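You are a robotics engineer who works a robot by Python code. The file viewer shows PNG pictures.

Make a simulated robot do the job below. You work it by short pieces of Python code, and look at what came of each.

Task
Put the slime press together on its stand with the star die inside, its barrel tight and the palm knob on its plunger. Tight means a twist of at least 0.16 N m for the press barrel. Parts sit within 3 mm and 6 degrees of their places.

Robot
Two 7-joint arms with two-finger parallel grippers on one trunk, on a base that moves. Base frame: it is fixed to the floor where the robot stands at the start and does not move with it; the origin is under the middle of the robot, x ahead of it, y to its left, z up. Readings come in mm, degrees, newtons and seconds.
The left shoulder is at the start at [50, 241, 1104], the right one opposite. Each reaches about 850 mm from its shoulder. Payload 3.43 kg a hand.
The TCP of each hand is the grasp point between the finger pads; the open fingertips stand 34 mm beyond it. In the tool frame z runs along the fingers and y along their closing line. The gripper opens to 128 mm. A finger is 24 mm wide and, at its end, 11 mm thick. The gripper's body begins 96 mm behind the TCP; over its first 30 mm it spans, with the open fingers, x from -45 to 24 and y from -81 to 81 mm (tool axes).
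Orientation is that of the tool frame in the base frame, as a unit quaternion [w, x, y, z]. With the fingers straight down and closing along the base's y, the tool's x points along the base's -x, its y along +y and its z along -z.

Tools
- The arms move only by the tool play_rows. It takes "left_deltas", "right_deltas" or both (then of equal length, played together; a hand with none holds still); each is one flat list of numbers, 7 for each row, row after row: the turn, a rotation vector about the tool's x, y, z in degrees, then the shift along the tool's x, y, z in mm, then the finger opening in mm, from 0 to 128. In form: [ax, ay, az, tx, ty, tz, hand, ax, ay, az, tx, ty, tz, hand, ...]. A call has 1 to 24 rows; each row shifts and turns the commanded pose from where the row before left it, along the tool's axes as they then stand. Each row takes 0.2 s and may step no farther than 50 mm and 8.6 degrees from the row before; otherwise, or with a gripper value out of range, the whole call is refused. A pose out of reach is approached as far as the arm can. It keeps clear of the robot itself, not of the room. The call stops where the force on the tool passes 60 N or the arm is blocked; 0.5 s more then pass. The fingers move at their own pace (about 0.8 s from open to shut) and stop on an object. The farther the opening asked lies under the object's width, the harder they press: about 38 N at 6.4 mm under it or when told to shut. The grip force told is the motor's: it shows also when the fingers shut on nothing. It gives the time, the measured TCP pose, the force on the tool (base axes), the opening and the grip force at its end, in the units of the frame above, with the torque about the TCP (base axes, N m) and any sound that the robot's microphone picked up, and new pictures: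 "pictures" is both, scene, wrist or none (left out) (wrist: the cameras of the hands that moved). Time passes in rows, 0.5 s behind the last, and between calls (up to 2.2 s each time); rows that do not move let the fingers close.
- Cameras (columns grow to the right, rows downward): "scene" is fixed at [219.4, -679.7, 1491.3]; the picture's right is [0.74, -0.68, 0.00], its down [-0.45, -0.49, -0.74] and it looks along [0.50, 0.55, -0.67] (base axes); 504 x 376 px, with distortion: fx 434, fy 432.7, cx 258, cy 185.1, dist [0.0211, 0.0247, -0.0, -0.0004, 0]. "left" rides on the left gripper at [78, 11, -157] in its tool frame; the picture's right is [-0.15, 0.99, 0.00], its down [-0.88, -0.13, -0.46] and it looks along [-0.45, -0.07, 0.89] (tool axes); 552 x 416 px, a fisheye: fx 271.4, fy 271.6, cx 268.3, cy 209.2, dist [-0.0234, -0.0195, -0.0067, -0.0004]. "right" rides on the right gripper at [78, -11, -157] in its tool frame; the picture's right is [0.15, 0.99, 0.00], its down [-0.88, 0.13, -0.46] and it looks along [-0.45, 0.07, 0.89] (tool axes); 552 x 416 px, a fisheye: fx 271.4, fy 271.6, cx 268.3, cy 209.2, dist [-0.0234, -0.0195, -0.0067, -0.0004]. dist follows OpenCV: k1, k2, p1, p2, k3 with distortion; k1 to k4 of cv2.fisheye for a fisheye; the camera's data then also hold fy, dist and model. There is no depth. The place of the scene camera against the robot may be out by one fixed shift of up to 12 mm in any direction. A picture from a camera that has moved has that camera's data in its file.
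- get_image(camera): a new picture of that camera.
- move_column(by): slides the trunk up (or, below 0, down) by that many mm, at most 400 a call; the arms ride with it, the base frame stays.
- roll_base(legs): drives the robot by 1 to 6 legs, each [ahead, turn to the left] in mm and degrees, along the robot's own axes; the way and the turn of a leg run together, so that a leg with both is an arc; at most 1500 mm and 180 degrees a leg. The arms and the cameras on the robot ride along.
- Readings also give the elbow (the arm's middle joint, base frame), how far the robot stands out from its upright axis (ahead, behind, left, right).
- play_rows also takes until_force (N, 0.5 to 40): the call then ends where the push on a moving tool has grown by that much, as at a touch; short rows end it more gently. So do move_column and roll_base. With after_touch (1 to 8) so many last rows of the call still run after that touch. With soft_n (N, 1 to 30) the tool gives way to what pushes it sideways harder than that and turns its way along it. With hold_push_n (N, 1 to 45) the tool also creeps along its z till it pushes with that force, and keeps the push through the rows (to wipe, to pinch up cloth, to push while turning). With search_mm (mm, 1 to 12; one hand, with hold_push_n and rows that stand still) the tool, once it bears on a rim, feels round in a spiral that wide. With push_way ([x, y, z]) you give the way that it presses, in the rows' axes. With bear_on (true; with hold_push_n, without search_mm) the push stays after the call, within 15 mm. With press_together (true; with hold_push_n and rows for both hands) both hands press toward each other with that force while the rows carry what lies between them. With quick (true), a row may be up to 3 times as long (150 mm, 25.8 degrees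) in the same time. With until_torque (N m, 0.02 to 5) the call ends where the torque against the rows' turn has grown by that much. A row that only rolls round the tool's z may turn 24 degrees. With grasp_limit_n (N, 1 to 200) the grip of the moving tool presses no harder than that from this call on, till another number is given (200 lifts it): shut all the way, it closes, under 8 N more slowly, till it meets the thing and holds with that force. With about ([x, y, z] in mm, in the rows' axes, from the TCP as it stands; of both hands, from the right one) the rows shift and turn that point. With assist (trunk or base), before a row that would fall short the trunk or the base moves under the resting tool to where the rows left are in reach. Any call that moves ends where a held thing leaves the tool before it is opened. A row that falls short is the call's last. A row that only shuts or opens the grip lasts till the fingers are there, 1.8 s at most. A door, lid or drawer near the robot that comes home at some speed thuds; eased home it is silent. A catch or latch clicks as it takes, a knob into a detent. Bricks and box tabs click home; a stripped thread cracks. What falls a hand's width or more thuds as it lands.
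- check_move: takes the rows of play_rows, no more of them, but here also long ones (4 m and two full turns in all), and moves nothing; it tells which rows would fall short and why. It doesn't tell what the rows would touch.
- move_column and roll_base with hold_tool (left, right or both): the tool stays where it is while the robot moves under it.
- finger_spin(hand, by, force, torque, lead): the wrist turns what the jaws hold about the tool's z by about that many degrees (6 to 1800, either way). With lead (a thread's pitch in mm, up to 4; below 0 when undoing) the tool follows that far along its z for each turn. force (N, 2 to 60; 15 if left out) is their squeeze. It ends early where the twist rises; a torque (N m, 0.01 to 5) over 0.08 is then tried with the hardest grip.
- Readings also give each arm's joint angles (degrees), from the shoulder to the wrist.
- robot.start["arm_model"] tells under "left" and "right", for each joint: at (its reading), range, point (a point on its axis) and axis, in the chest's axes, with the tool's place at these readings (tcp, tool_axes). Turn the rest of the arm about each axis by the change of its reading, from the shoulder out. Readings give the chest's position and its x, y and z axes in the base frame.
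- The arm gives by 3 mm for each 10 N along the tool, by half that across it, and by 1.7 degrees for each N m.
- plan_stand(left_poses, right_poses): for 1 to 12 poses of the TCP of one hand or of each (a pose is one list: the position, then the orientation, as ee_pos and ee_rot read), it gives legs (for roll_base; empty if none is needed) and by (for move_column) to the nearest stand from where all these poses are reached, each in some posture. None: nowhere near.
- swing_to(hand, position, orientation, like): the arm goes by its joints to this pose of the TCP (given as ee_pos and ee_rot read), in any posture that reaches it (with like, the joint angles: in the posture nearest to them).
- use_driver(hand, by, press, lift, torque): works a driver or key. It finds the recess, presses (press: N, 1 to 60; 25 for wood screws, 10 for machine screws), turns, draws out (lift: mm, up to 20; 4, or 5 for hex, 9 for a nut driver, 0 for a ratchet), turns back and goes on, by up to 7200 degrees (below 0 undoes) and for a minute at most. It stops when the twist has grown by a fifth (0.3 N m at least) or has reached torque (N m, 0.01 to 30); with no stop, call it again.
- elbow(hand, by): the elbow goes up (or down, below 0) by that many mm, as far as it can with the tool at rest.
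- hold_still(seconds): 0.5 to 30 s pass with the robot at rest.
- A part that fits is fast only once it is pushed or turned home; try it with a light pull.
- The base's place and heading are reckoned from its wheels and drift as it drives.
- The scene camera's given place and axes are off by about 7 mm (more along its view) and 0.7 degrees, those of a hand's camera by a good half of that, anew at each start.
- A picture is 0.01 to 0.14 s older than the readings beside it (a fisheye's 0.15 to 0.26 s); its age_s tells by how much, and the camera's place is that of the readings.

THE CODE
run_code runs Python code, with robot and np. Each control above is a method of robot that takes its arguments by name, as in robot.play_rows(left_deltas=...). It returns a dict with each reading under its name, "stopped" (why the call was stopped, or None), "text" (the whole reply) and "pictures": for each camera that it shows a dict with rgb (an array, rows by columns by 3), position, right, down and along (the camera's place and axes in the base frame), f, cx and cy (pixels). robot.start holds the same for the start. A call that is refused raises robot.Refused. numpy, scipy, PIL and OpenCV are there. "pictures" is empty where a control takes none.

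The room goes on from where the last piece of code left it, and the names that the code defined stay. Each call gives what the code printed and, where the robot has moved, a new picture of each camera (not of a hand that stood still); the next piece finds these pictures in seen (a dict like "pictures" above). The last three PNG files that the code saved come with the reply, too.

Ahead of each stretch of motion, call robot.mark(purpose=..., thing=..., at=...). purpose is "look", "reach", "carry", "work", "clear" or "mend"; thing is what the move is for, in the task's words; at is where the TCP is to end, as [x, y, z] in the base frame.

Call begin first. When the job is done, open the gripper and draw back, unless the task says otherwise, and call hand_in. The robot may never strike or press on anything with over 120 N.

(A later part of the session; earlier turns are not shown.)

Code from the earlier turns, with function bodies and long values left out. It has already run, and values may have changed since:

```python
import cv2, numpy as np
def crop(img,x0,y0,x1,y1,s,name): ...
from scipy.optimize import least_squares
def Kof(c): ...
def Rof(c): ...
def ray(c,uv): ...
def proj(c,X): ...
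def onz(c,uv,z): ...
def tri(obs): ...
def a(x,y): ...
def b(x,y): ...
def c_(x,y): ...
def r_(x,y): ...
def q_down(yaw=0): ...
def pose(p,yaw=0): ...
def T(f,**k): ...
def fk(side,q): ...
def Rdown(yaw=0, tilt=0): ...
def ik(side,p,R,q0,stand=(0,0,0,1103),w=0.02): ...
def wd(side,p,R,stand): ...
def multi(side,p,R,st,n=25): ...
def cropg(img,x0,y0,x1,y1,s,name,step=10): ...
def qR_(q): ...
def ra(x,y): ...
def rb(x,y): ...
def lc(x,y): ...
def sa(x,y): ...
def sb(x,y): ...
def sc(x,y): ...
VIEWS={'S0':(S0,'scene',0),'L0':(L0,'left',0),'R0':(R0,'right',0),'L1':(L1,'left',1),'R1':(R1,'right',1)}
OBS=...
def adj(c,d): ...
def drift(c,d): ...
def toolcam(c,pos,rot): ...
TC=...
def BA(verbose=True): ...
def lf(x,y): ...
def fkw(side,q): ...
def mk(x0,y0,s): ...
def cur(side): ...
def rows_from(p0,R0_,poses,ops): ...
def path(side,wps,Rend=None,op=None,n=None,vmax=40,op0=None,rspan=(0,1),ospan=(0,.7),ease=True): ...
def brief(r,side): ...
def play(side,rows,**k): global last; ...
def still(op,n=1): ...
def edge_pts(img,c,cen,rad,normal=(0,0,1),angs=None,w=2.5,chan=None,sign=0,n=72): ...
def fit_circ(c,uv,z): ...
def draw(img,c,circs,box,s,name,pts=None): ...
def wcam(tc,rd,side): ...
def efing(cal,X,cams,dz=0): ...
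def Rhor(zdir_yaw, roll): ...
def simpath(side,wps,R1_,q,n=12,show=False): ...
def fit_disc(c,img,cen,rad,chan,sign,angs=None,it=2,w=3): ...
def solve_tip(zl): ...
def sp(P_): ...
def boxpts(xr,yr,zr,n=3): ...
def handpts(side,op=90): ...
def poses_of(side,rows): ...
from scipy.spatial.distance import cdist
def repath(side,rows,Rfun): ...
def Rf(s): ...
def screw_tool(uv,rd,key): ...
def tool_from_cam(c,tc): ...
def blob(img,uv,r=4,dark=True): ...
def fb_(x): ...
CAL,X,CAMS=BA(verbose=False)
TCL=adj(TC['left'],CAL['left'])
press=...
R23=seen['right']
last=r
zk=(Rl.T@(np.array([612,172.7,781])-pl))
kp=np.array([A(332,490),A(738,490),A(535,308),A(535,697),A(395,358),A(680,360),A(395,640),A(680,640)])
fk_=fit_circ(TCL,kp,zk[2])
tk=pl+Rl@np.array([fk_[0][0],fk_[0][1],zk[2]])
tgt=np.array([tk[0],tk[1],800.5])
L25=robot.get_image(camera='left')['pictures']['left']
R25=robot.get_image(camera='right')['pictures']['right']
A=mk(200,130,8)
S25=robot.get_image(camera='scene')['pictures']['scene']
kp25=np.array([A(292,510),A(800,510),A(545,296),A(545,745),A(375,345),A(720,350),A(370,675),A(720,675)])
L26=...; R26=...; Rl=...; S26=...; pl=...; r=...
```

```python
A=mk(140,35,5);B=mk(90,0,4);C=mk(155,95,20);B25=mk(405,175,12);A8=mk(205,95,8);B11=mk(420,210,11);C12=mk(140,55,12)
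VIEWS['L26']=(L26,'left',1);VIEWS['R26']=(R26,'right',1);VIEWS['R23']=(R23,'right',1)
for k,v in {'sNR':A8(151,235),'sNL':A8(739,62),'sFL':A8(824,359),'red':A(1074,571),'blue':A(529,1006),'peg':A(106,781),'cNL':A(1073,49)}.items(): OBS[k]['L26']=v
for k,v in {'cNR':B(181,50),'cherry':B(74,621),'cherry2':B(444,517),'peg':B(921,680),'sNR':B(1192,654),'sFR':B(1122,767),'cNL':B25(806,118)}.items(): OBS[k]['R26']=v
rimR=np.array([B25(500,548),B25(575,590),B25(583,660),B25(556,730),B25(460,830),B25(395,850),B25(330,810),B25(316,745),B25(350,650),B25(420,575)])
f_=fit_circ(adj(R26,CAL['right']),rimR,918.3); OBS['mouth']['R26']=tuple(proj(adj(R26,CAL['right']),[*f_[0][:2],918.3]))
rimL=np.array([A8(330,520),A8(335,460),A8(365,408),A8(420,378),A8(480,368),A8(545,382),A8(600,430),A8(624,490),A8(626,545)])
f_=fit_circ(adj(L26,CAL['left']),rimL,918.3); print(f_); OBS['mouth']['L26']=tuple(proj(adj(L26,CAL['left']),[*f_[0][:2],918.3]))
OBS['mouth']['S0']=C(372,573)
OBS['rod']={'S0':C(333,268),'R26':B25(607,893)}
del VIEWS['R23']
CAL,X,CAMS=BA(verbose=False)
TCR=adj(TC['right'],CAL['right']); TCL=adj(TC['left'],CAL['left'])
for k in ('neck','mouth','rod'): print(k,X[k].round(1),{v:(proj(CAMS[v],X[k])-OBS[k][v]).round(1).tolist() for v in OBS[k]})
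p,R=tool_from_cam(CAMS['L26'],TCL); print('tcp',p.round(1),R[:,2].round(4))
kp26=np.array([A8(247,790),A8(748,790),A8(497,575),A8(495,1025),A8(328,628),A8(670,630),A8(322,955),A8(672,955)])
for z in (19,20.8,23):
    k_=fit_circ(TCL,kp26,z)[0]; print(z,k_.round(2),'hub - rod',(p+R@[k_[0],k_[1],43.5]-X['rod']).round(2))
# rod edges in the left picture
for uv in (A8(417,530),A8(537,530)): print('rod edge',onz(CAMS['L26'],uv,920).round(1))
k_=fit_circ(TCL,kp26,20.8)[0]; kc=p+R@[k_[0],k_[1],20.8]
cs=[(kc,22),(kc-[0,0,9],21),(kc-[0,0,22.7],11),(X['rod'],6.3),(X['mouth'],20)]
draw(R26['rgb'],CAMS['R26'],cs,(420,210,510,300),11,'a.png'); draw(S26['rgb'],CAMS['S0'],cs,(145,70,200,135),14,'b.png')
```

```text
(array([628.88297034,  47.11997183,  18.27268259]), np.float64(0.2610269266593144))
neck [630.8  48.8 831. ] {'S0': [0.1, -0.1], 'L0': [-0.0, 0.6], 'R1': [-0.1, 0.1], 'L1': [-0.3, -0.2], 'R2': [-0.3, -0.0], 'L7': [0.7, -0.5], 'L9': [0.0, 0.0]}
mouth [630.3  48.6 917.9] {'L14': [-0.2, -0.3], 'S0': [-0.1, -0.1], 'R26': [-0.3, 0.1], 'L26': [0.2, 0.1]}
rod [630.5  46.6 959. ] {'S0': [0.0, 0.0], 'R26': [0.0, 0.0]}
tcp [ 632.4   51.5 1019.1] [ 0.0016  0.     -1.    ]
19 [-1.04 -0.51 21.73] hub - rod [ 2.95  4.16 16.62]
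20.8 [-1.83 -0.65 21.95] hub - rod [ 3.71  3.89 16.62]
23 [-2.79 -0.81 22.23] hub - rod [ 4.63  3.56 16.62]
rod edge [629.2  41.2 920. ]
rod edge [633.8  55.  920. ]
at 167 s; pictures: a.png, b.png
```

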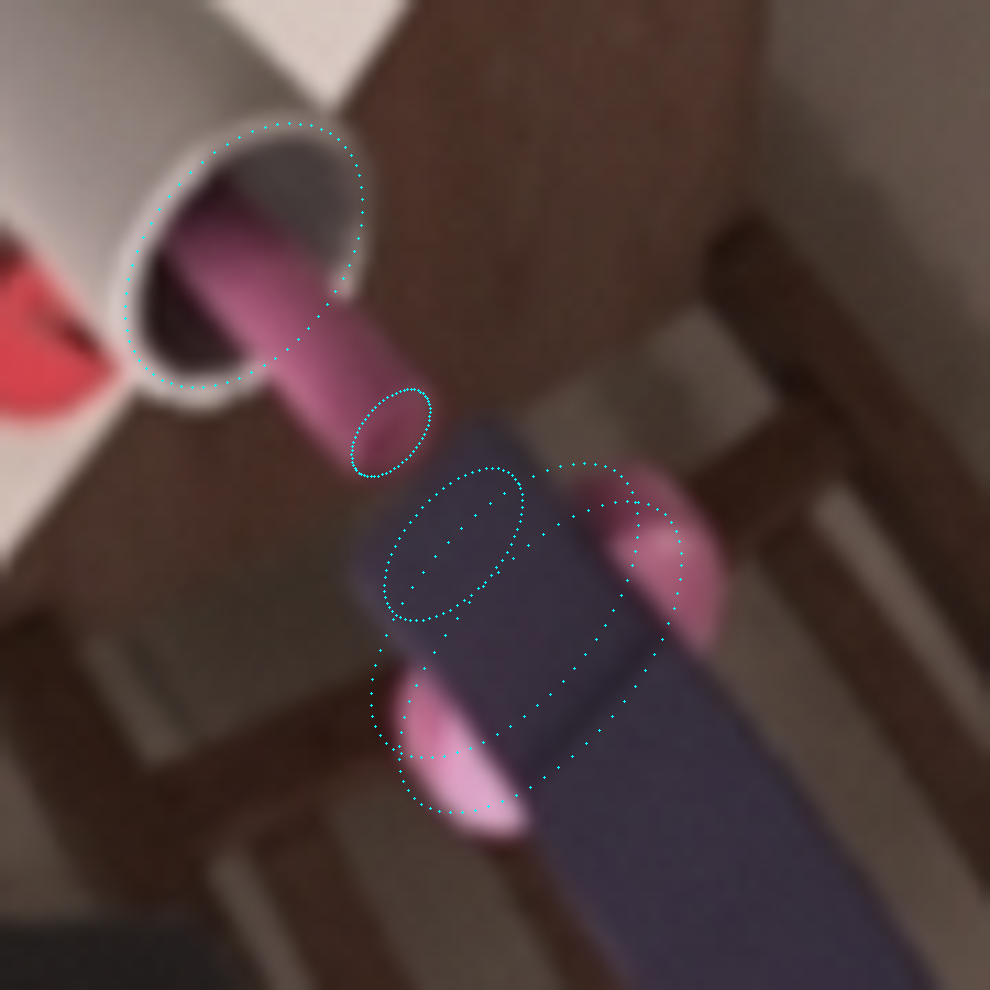

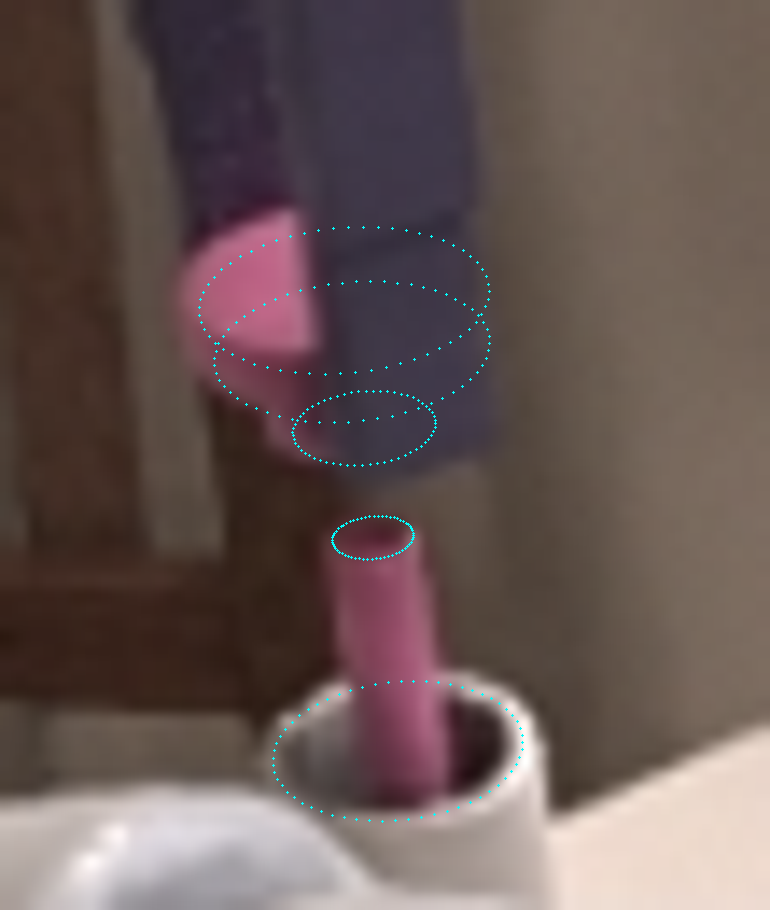

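```python
an=np.radians(np.arange(0,360,1.0)); U=np.c_[np.cos(an),np.sin(an),0*an]
kd={'L26':kp26,'R26':np.array([B11(615,543),B11(665,526),B11(710,545),B11(725,590),B11(712,655),B11(440,700),B11(436,765),B11(460,820),B11(500,840),B11(525,828)]),
    'S0':np.array([C12(213,430),C12(235,462),C12(275,478),C12(328,482),C12(232,392)])}
def fkn(x):
    res=[]
    for v,pts in kd.items():
        uv=proj(CAMS[v],x[:3]+x[3]*U); d=cdist(pts,uv); i=d.argmin(1); cen=uv.mean(0)
        t=uv[(i+1)%360]-uv[i-1]; nrm=np.c_[t[:,1],-t[:,0]]; nrm/=np.linalg.norm(nrm,axis=1,keepdims=True)
        res.append(((pts-uv[i])*nrm).sum(1))
    return np.concatenate(res)
s=least_squares(fkn,[632,51,1002,22],loss='soft_l1',f_scale=.6,diff_step=1e-4); kc=s.x[:3]; print(s.x.round(2),s.fun.round(1),'in tool',(R.T@(kc-p)).round(1))
# rod top with the left camera's sideways measure as a third line
mid=(np.array(A8(417,530))+np.array(A8(537,530)))/2
def frod(x):
    top=x[:3]; r_=[(proj(CAMS[v],top)-OBS['rod'][v]) for v in ('S0','R26')]
    low=np.array([X['mouth'][0],X['mouth'][1],843.]); q=low+(top-low)*(920-843)/(top[2]-843)
    r_.append([(proj(CAMS['L26'],q)-mid)[0]*1.5]); r_.append([(top[2]-958)/3]); return np.concatenate(r_)
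s2=least_squares(frod,[631,48,958]); rod=s2.x; print('rod',rod.round(2),s2.fun.round(1))
print('knob - rod',(kc-rod).round(2))
cs=[(kc,s.x[3]),(kc-[0,0,9],20),(kc-[0,0,26],11),(rod,6.3),(X['mouth'],20)]
draw(R26['rgb'],CAMS['R26'],cs,(420,210,510,300),11,'a.png'); draw(S26['rgb'],CAMS['S0'],cs,(145,70,200,135),14,'b.png'); draw(L26['rgb'],CAMS['L26'],cs,(225,125,310,230),9,'c.png')
```

```text
[ 631.92   51.39 1003.98   21.4 ] [-0.1  0.1  0.8  0.2 -0.1 -0.1  0.4  0.8  0.6  0.4 -0.1 -0.9 -1.3 -1.7
 -0.5 -0.2 -1.2 -0.6 -0.3 -0.7 -0.8 -0.8  0.2] in tool [ 0.5 -0.2 15.1]
rod [630.98  48.2  957.81] [-0.2  0.1 -0.   0.1 -0.  -0.1]
knob - rod [ 0.94  3.19 46.17]
at 167 s; pictures: a.png, b.png, c.png
```

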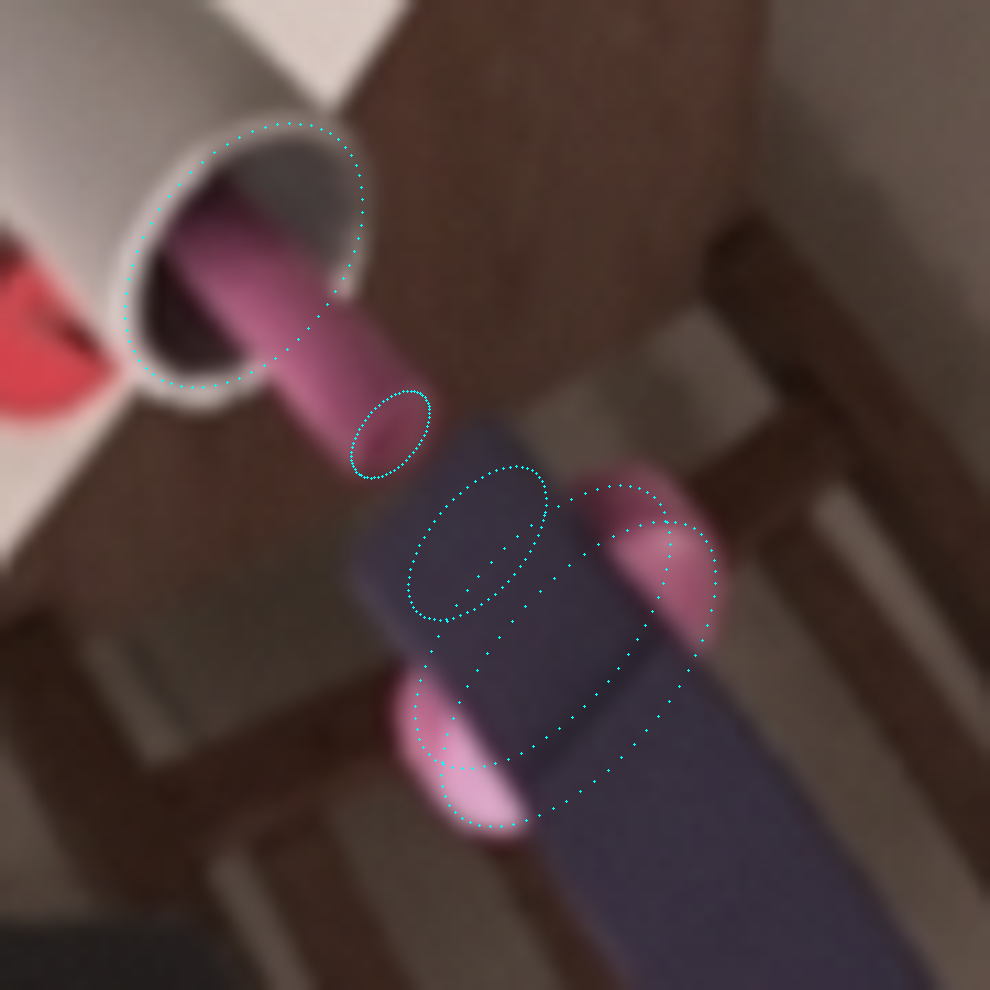

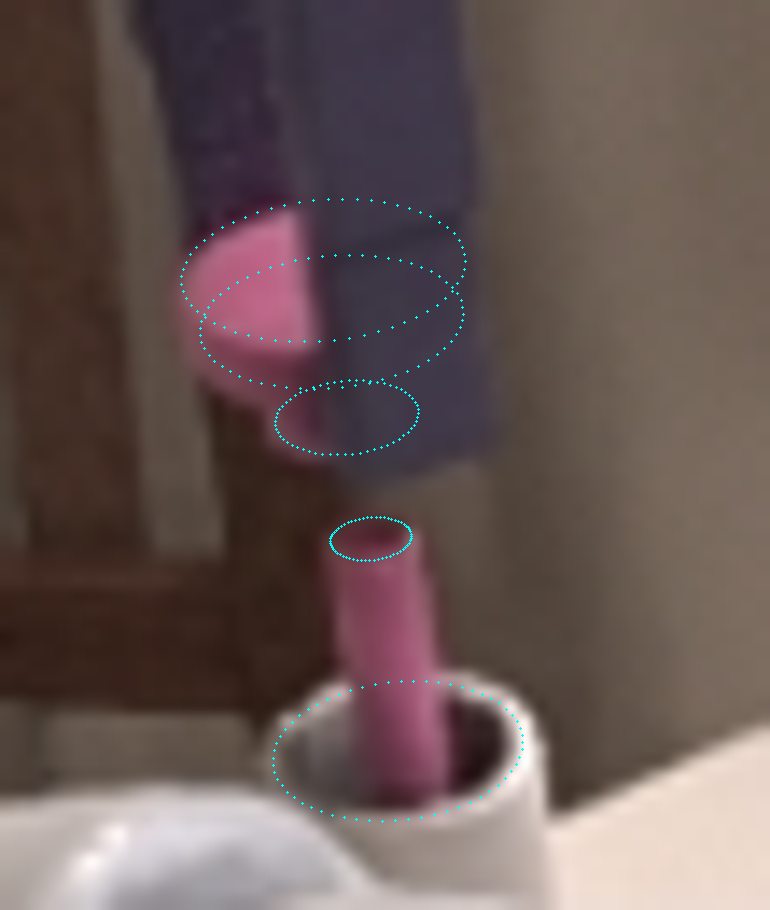

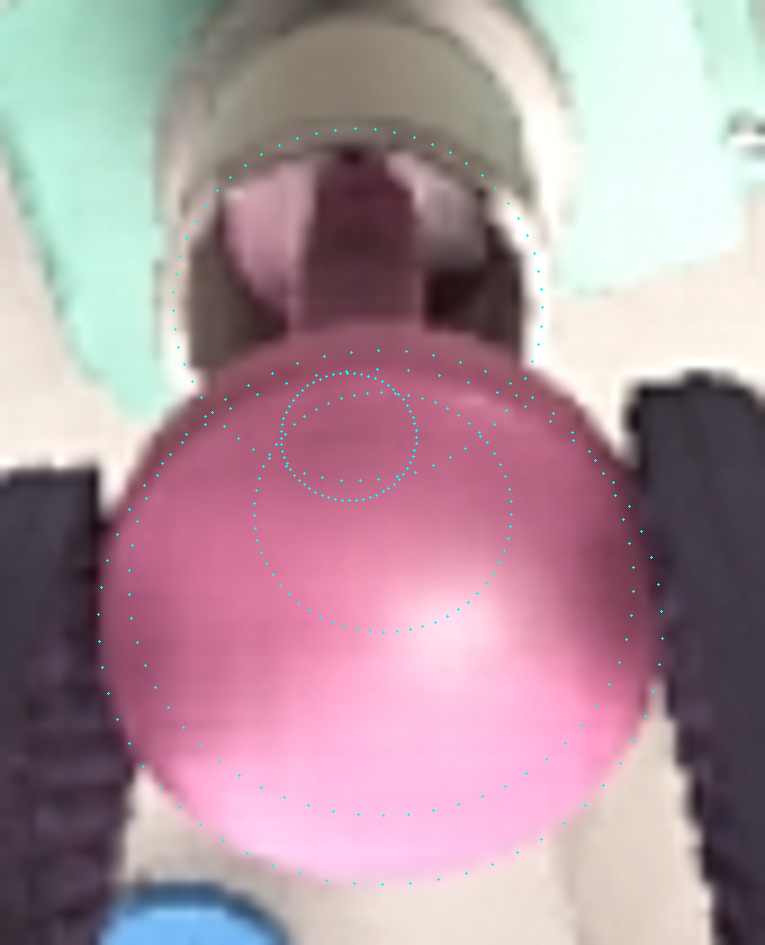

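```python
pl,Rl=cur('left'); z0k=pl[2]
robot.mark(purpose='carry',thing='palm knob onto the plunger',at=[630.8,47,985])
W=[pl+[-.6,-1.7,-2],pl+[-1.1,-3.2,-5],pl+[-1.1,-3.2,-9],pl+[-1.1,-3.2,-12]]+[pl+[-1.1,-3.2,-12-2*i] for i in range(1,16)]
r=play('left',rows_from(pl,Rl,[(w,Rl) for w in W],[0]*len(W)),until_force=4); print('travel',z0k-r['left_ee_pos'][2])
L27=robot.get_image(camera='left')['pictures']['left']; R27=robot.get_image(camera='right')['pictures']['right']; S27=robot.get_image(camera='scene')['pictures']['scene']; rd27=last
cropg(L27['rgb'],215,105,325,230,8,'a.png')
cropg(R27['rgb'],420,210,510,300,10,'b.png')
cropg(S27['rgb'],145,70,200,135,14,'c.png')
```

```text
t 170.8 stopped stopped in row 16 (left hand): the force on the tool changed by as much as was asked; the commanded pose now lies on the row's line, as far along as the tool got left pos [630.9, 47.8, 988.8] rot [0.001, 0.089, 0.996, 0.0] F [0.6, -0.9, 1.1] T [-0.01, -0.04, 0.01] open 42.0 grip 29.7 q [106.7, 12.9, -83.9, 106.7, 108.3, -94.5, 78.5]
    ["left joints allow a turn about the tool's z of: [250.0, -130.0]", 'heard: snap', "stopped in row 16 (left hand): the force on the tool changed by as much as was asked; the commanded pose now lies on the row's line, as far along as the tool got"]
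travel 29.90000000000009
at 171 s; pictures: scene, left, a.png, b.png, c.png
```

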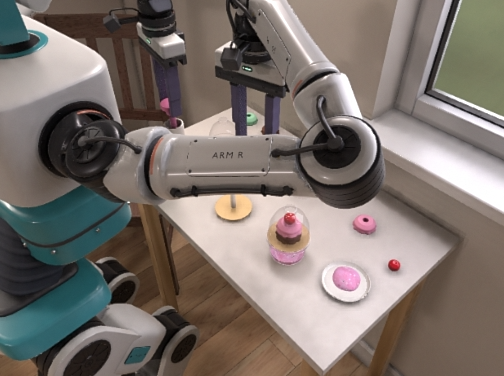

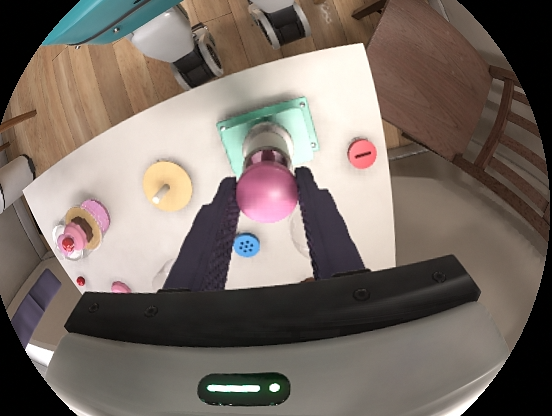

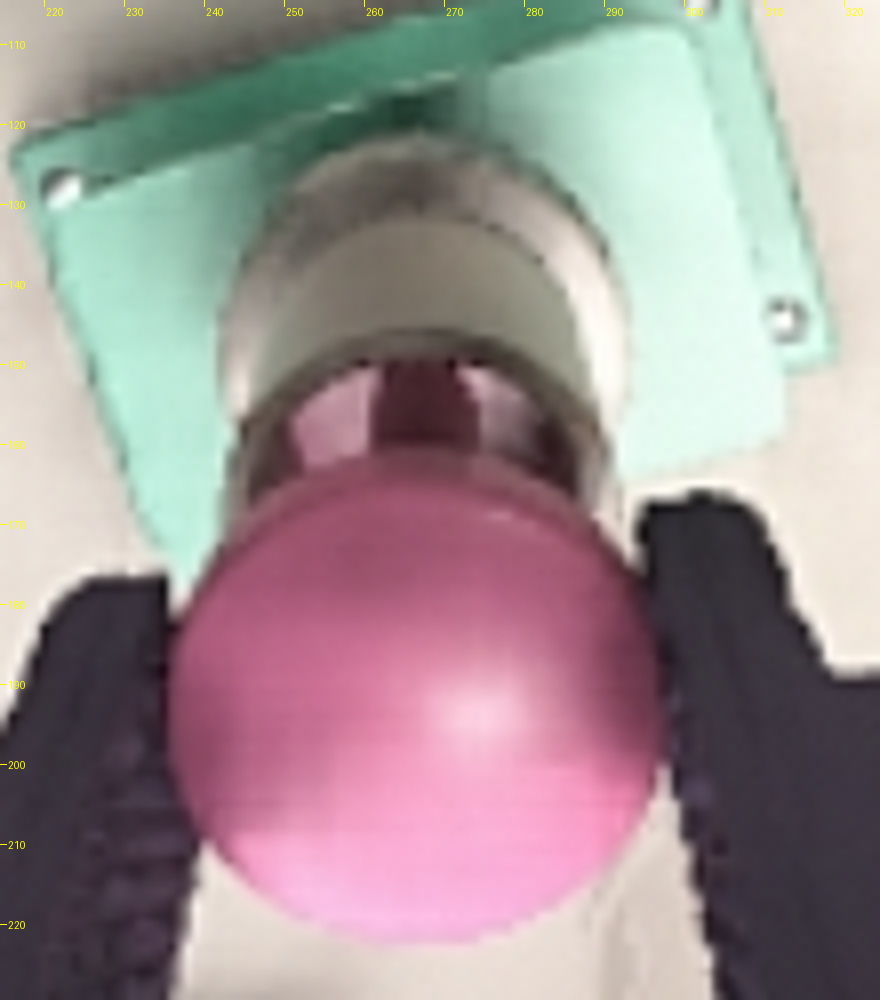

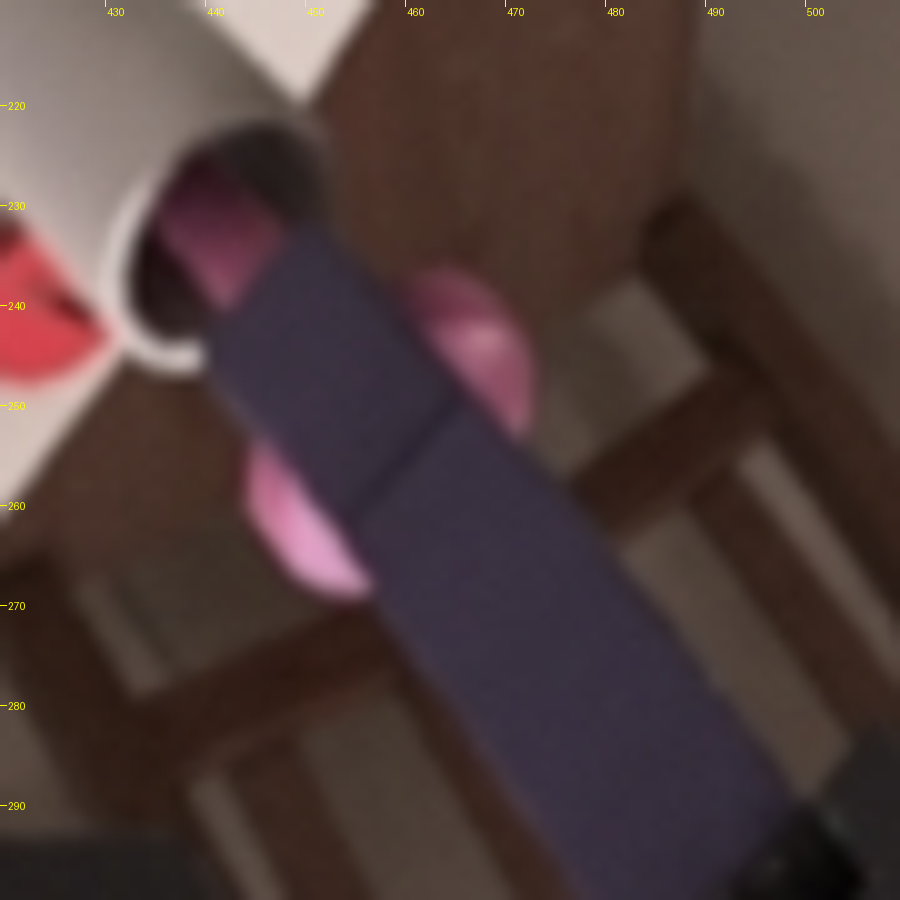

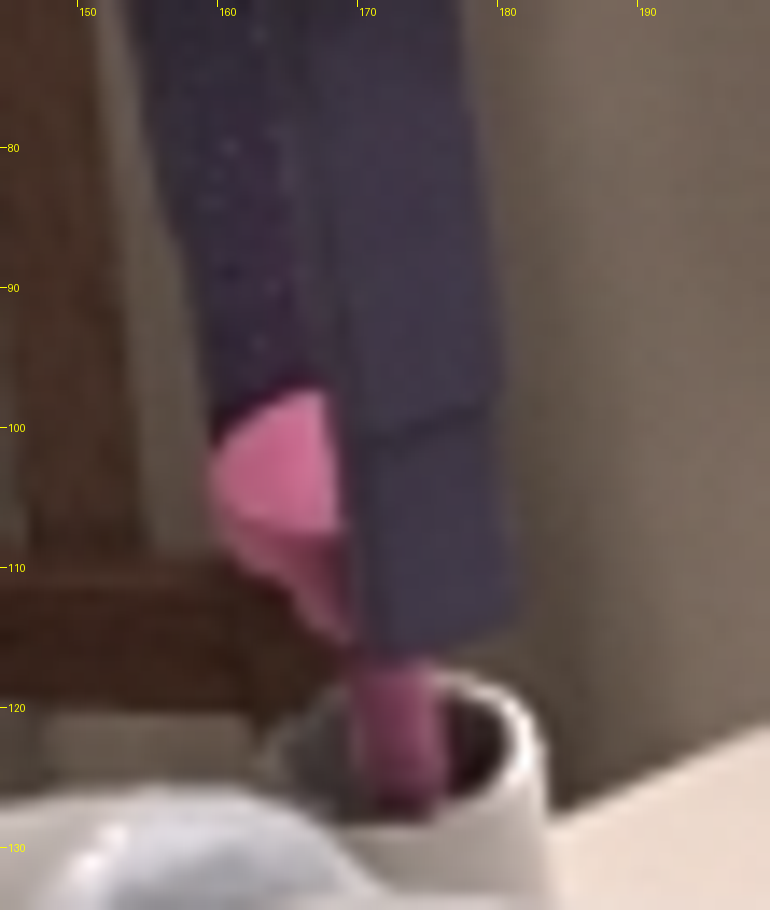

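```python
robot.mark(purpose='work',thing='palm knob: press it home',at=[630.9,47.8,988])
z1=last['left_ee_pos'][2]
r=play('left',[0.,0,0,0,0,1.5,0]*6,until_force=12); print('sank',z1-r['left_ee_pos'][2])
L28=robot.get_image(camera='left')['pictures']['left']; S28=robot.get_image(camera='scene')['pictures']['scene']; print(L27['position'],L28['position'])
cropg(L28['rgb'],215,105,325,230,8,'a.png')
cropg(S28['rgb'],145,70,200,135,14,'c.png')
```

```text
t 172.4 stopped stopped in row 5 (left hand): the force on the tool changed by as much as was asked; the commanded pose now lies on the row's line, as far along as the tool got left pos [630.9, 47.5, 988.8] rot [0.001, 0.089, 0.996, 0.0] F [0.3, 0.0, 0.9] T [0.02, -0.03, 0.0] open 42.0 grip 29.2 q [106.6, 12.8, -83.8, 106.6, 108.3, -94.6, 78.5]
    ["left joints allow a turn about the tool's z of: [250.0, -130.0]", "stopped in row 5 (left hand): the force on the tool changed by as much as was asked; the commanded pose now lies on the row's line, as far along as the tool got"]
sank 0.0
[ 556.3   72.9 1146. ] [ 556.3   72.6 1146. ]
at 172 s; pictures: scene, a.png, c.png
```

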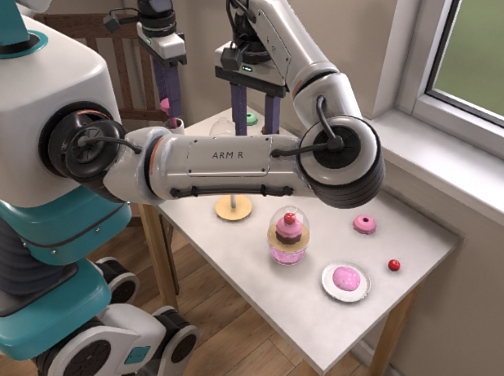

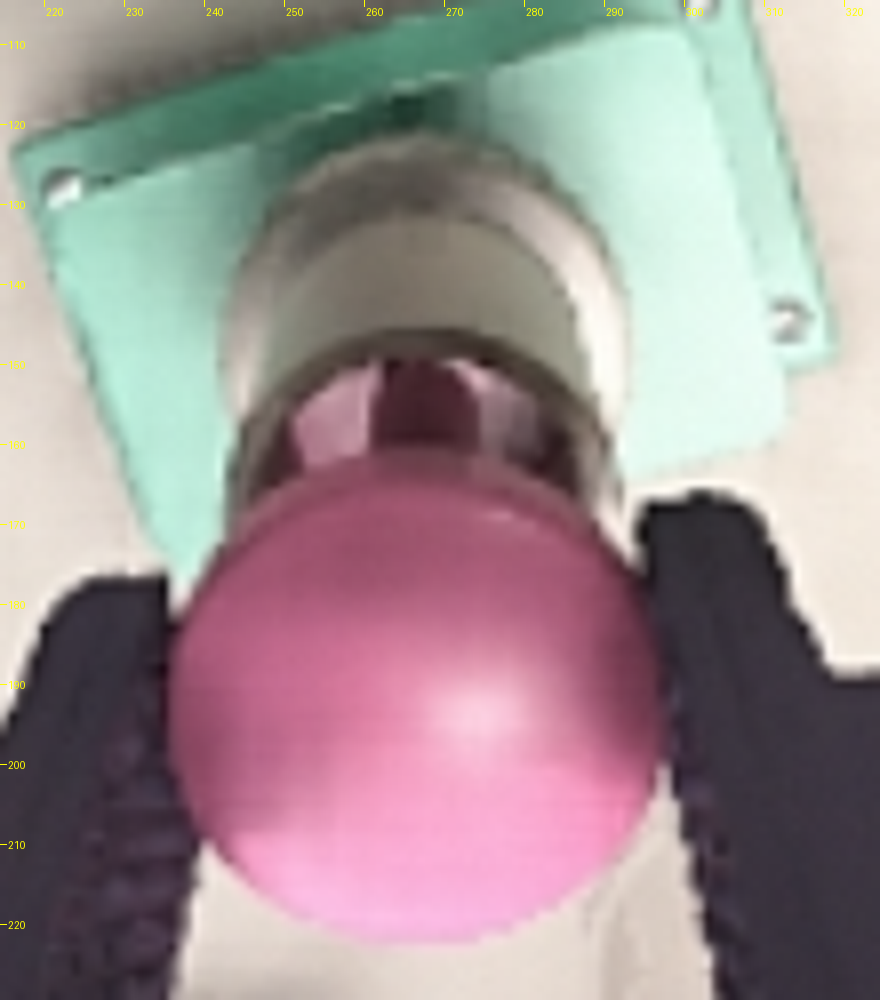

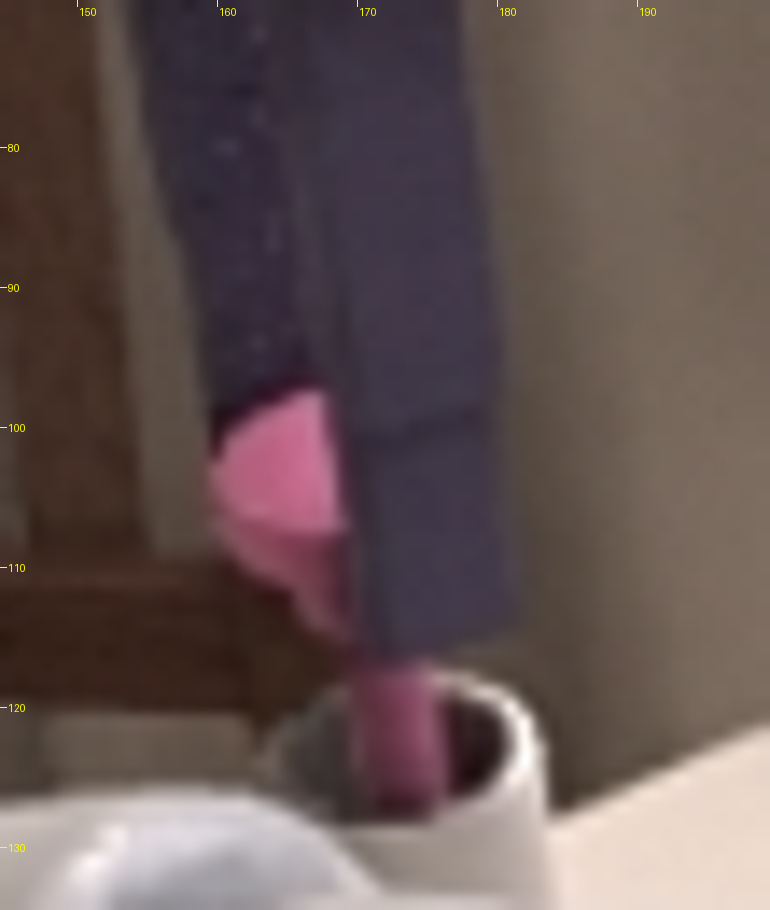

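```python
pl,Rl=cur('left')
robot.mark(purpose='clear',thing='palm knob',at=[630,190,1060])
rows=still(90,1)+path('left',[pl+[0,0,35],pl+[0,15,68],[630,190,1060]],op=90,n=11)
T(robot.check_move,left_deltas=rows)
r=play('left',rows)
L29=robot.get_image(camera='left')['pictures']['left']; R29=robot.get_image(camera='right')['pictures']['right']; S29=robot.get_image(camera='scene')['pictures']['scene']
cropg(L29['rgb'],70,80,230,240,6,'a.png')
cropg(R29['rgb'],350,140,500,290,6,'b.png')
cropg(S29['rgb'],145,80,200,135,14,'c.png')
```

```text
every row is in reach
t 175.8 stopped None left pos [628.9, 190.4, 1058.8] rot [0.002, 0.089, 0.996, 0.0] F [0.3, -0.6, 0.5] T [0.0, 0.0, 0.03] open 89.7 grip 0.0 q [116.7, 38.0, -83.2, 113.0, 119.0, -102.2, 62.5]
    ["left joints allow a turn about the tool's z of: [240.0, -150.0]"]
at 176 s; pictures: scene, left, a.png, b.png, c.png
```

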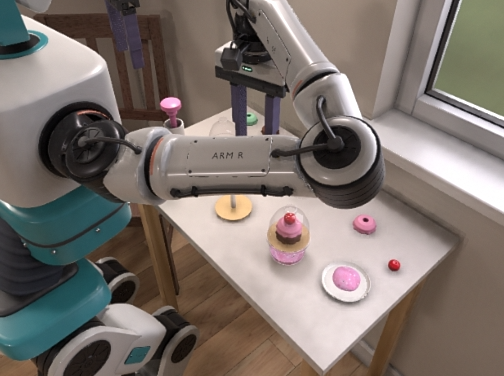

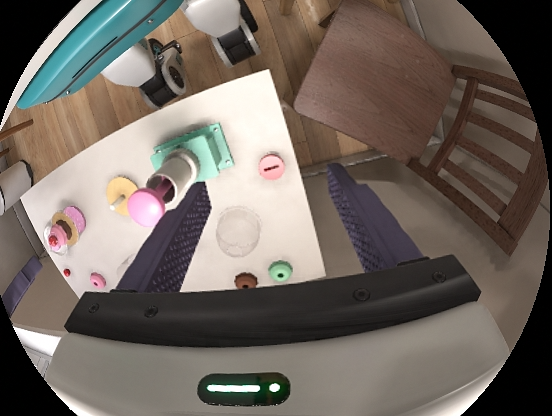

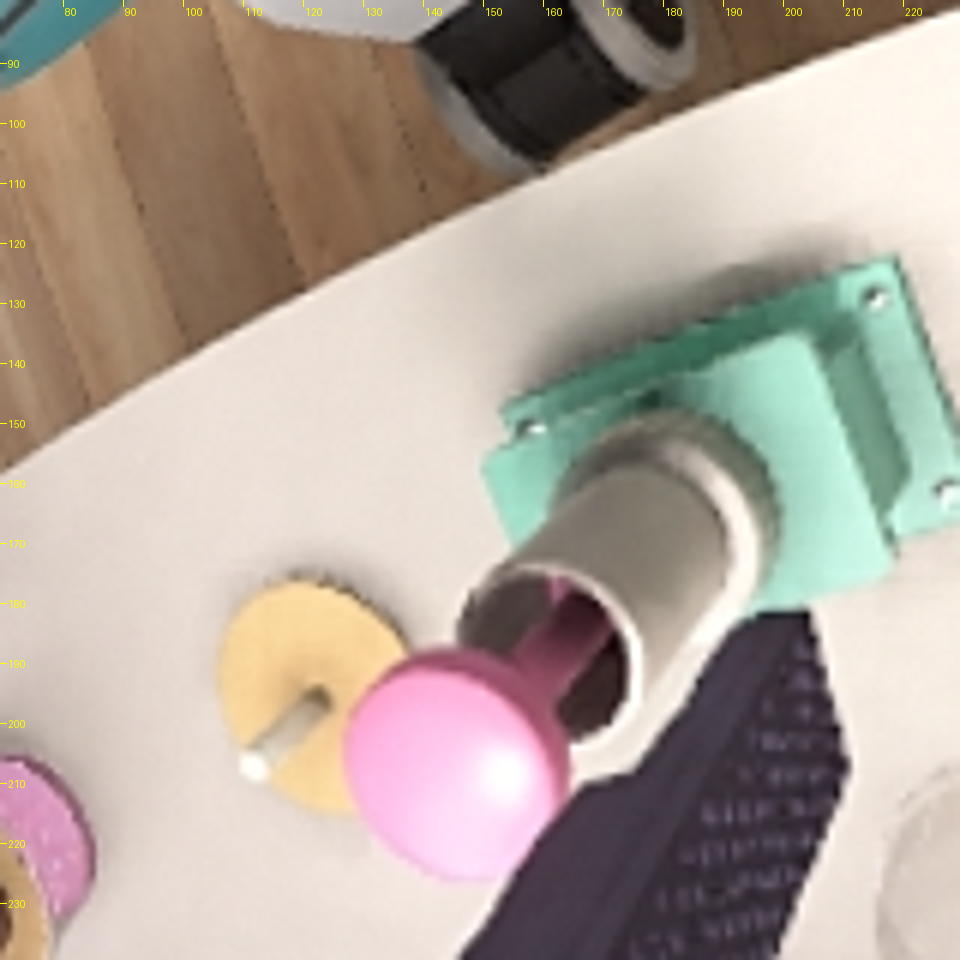

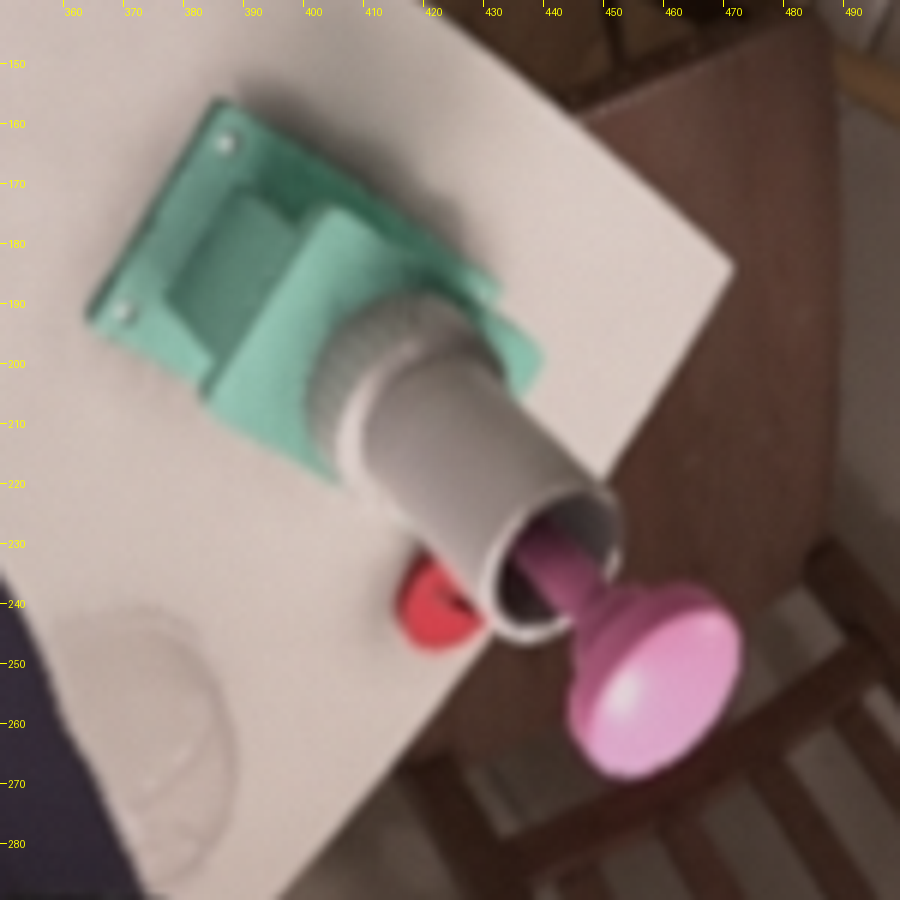

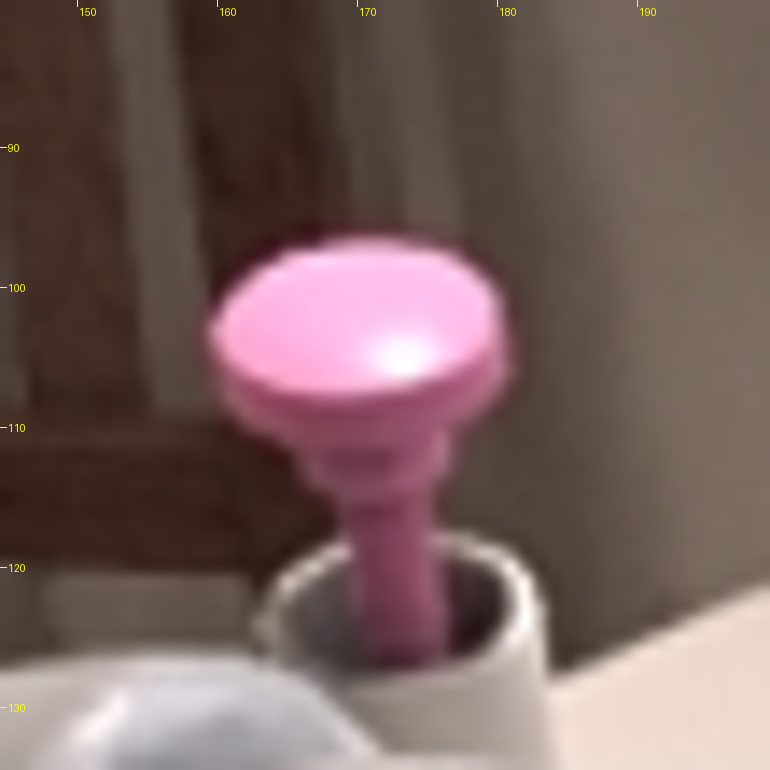

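Request:
hand_in()

```text
Handed in.
```

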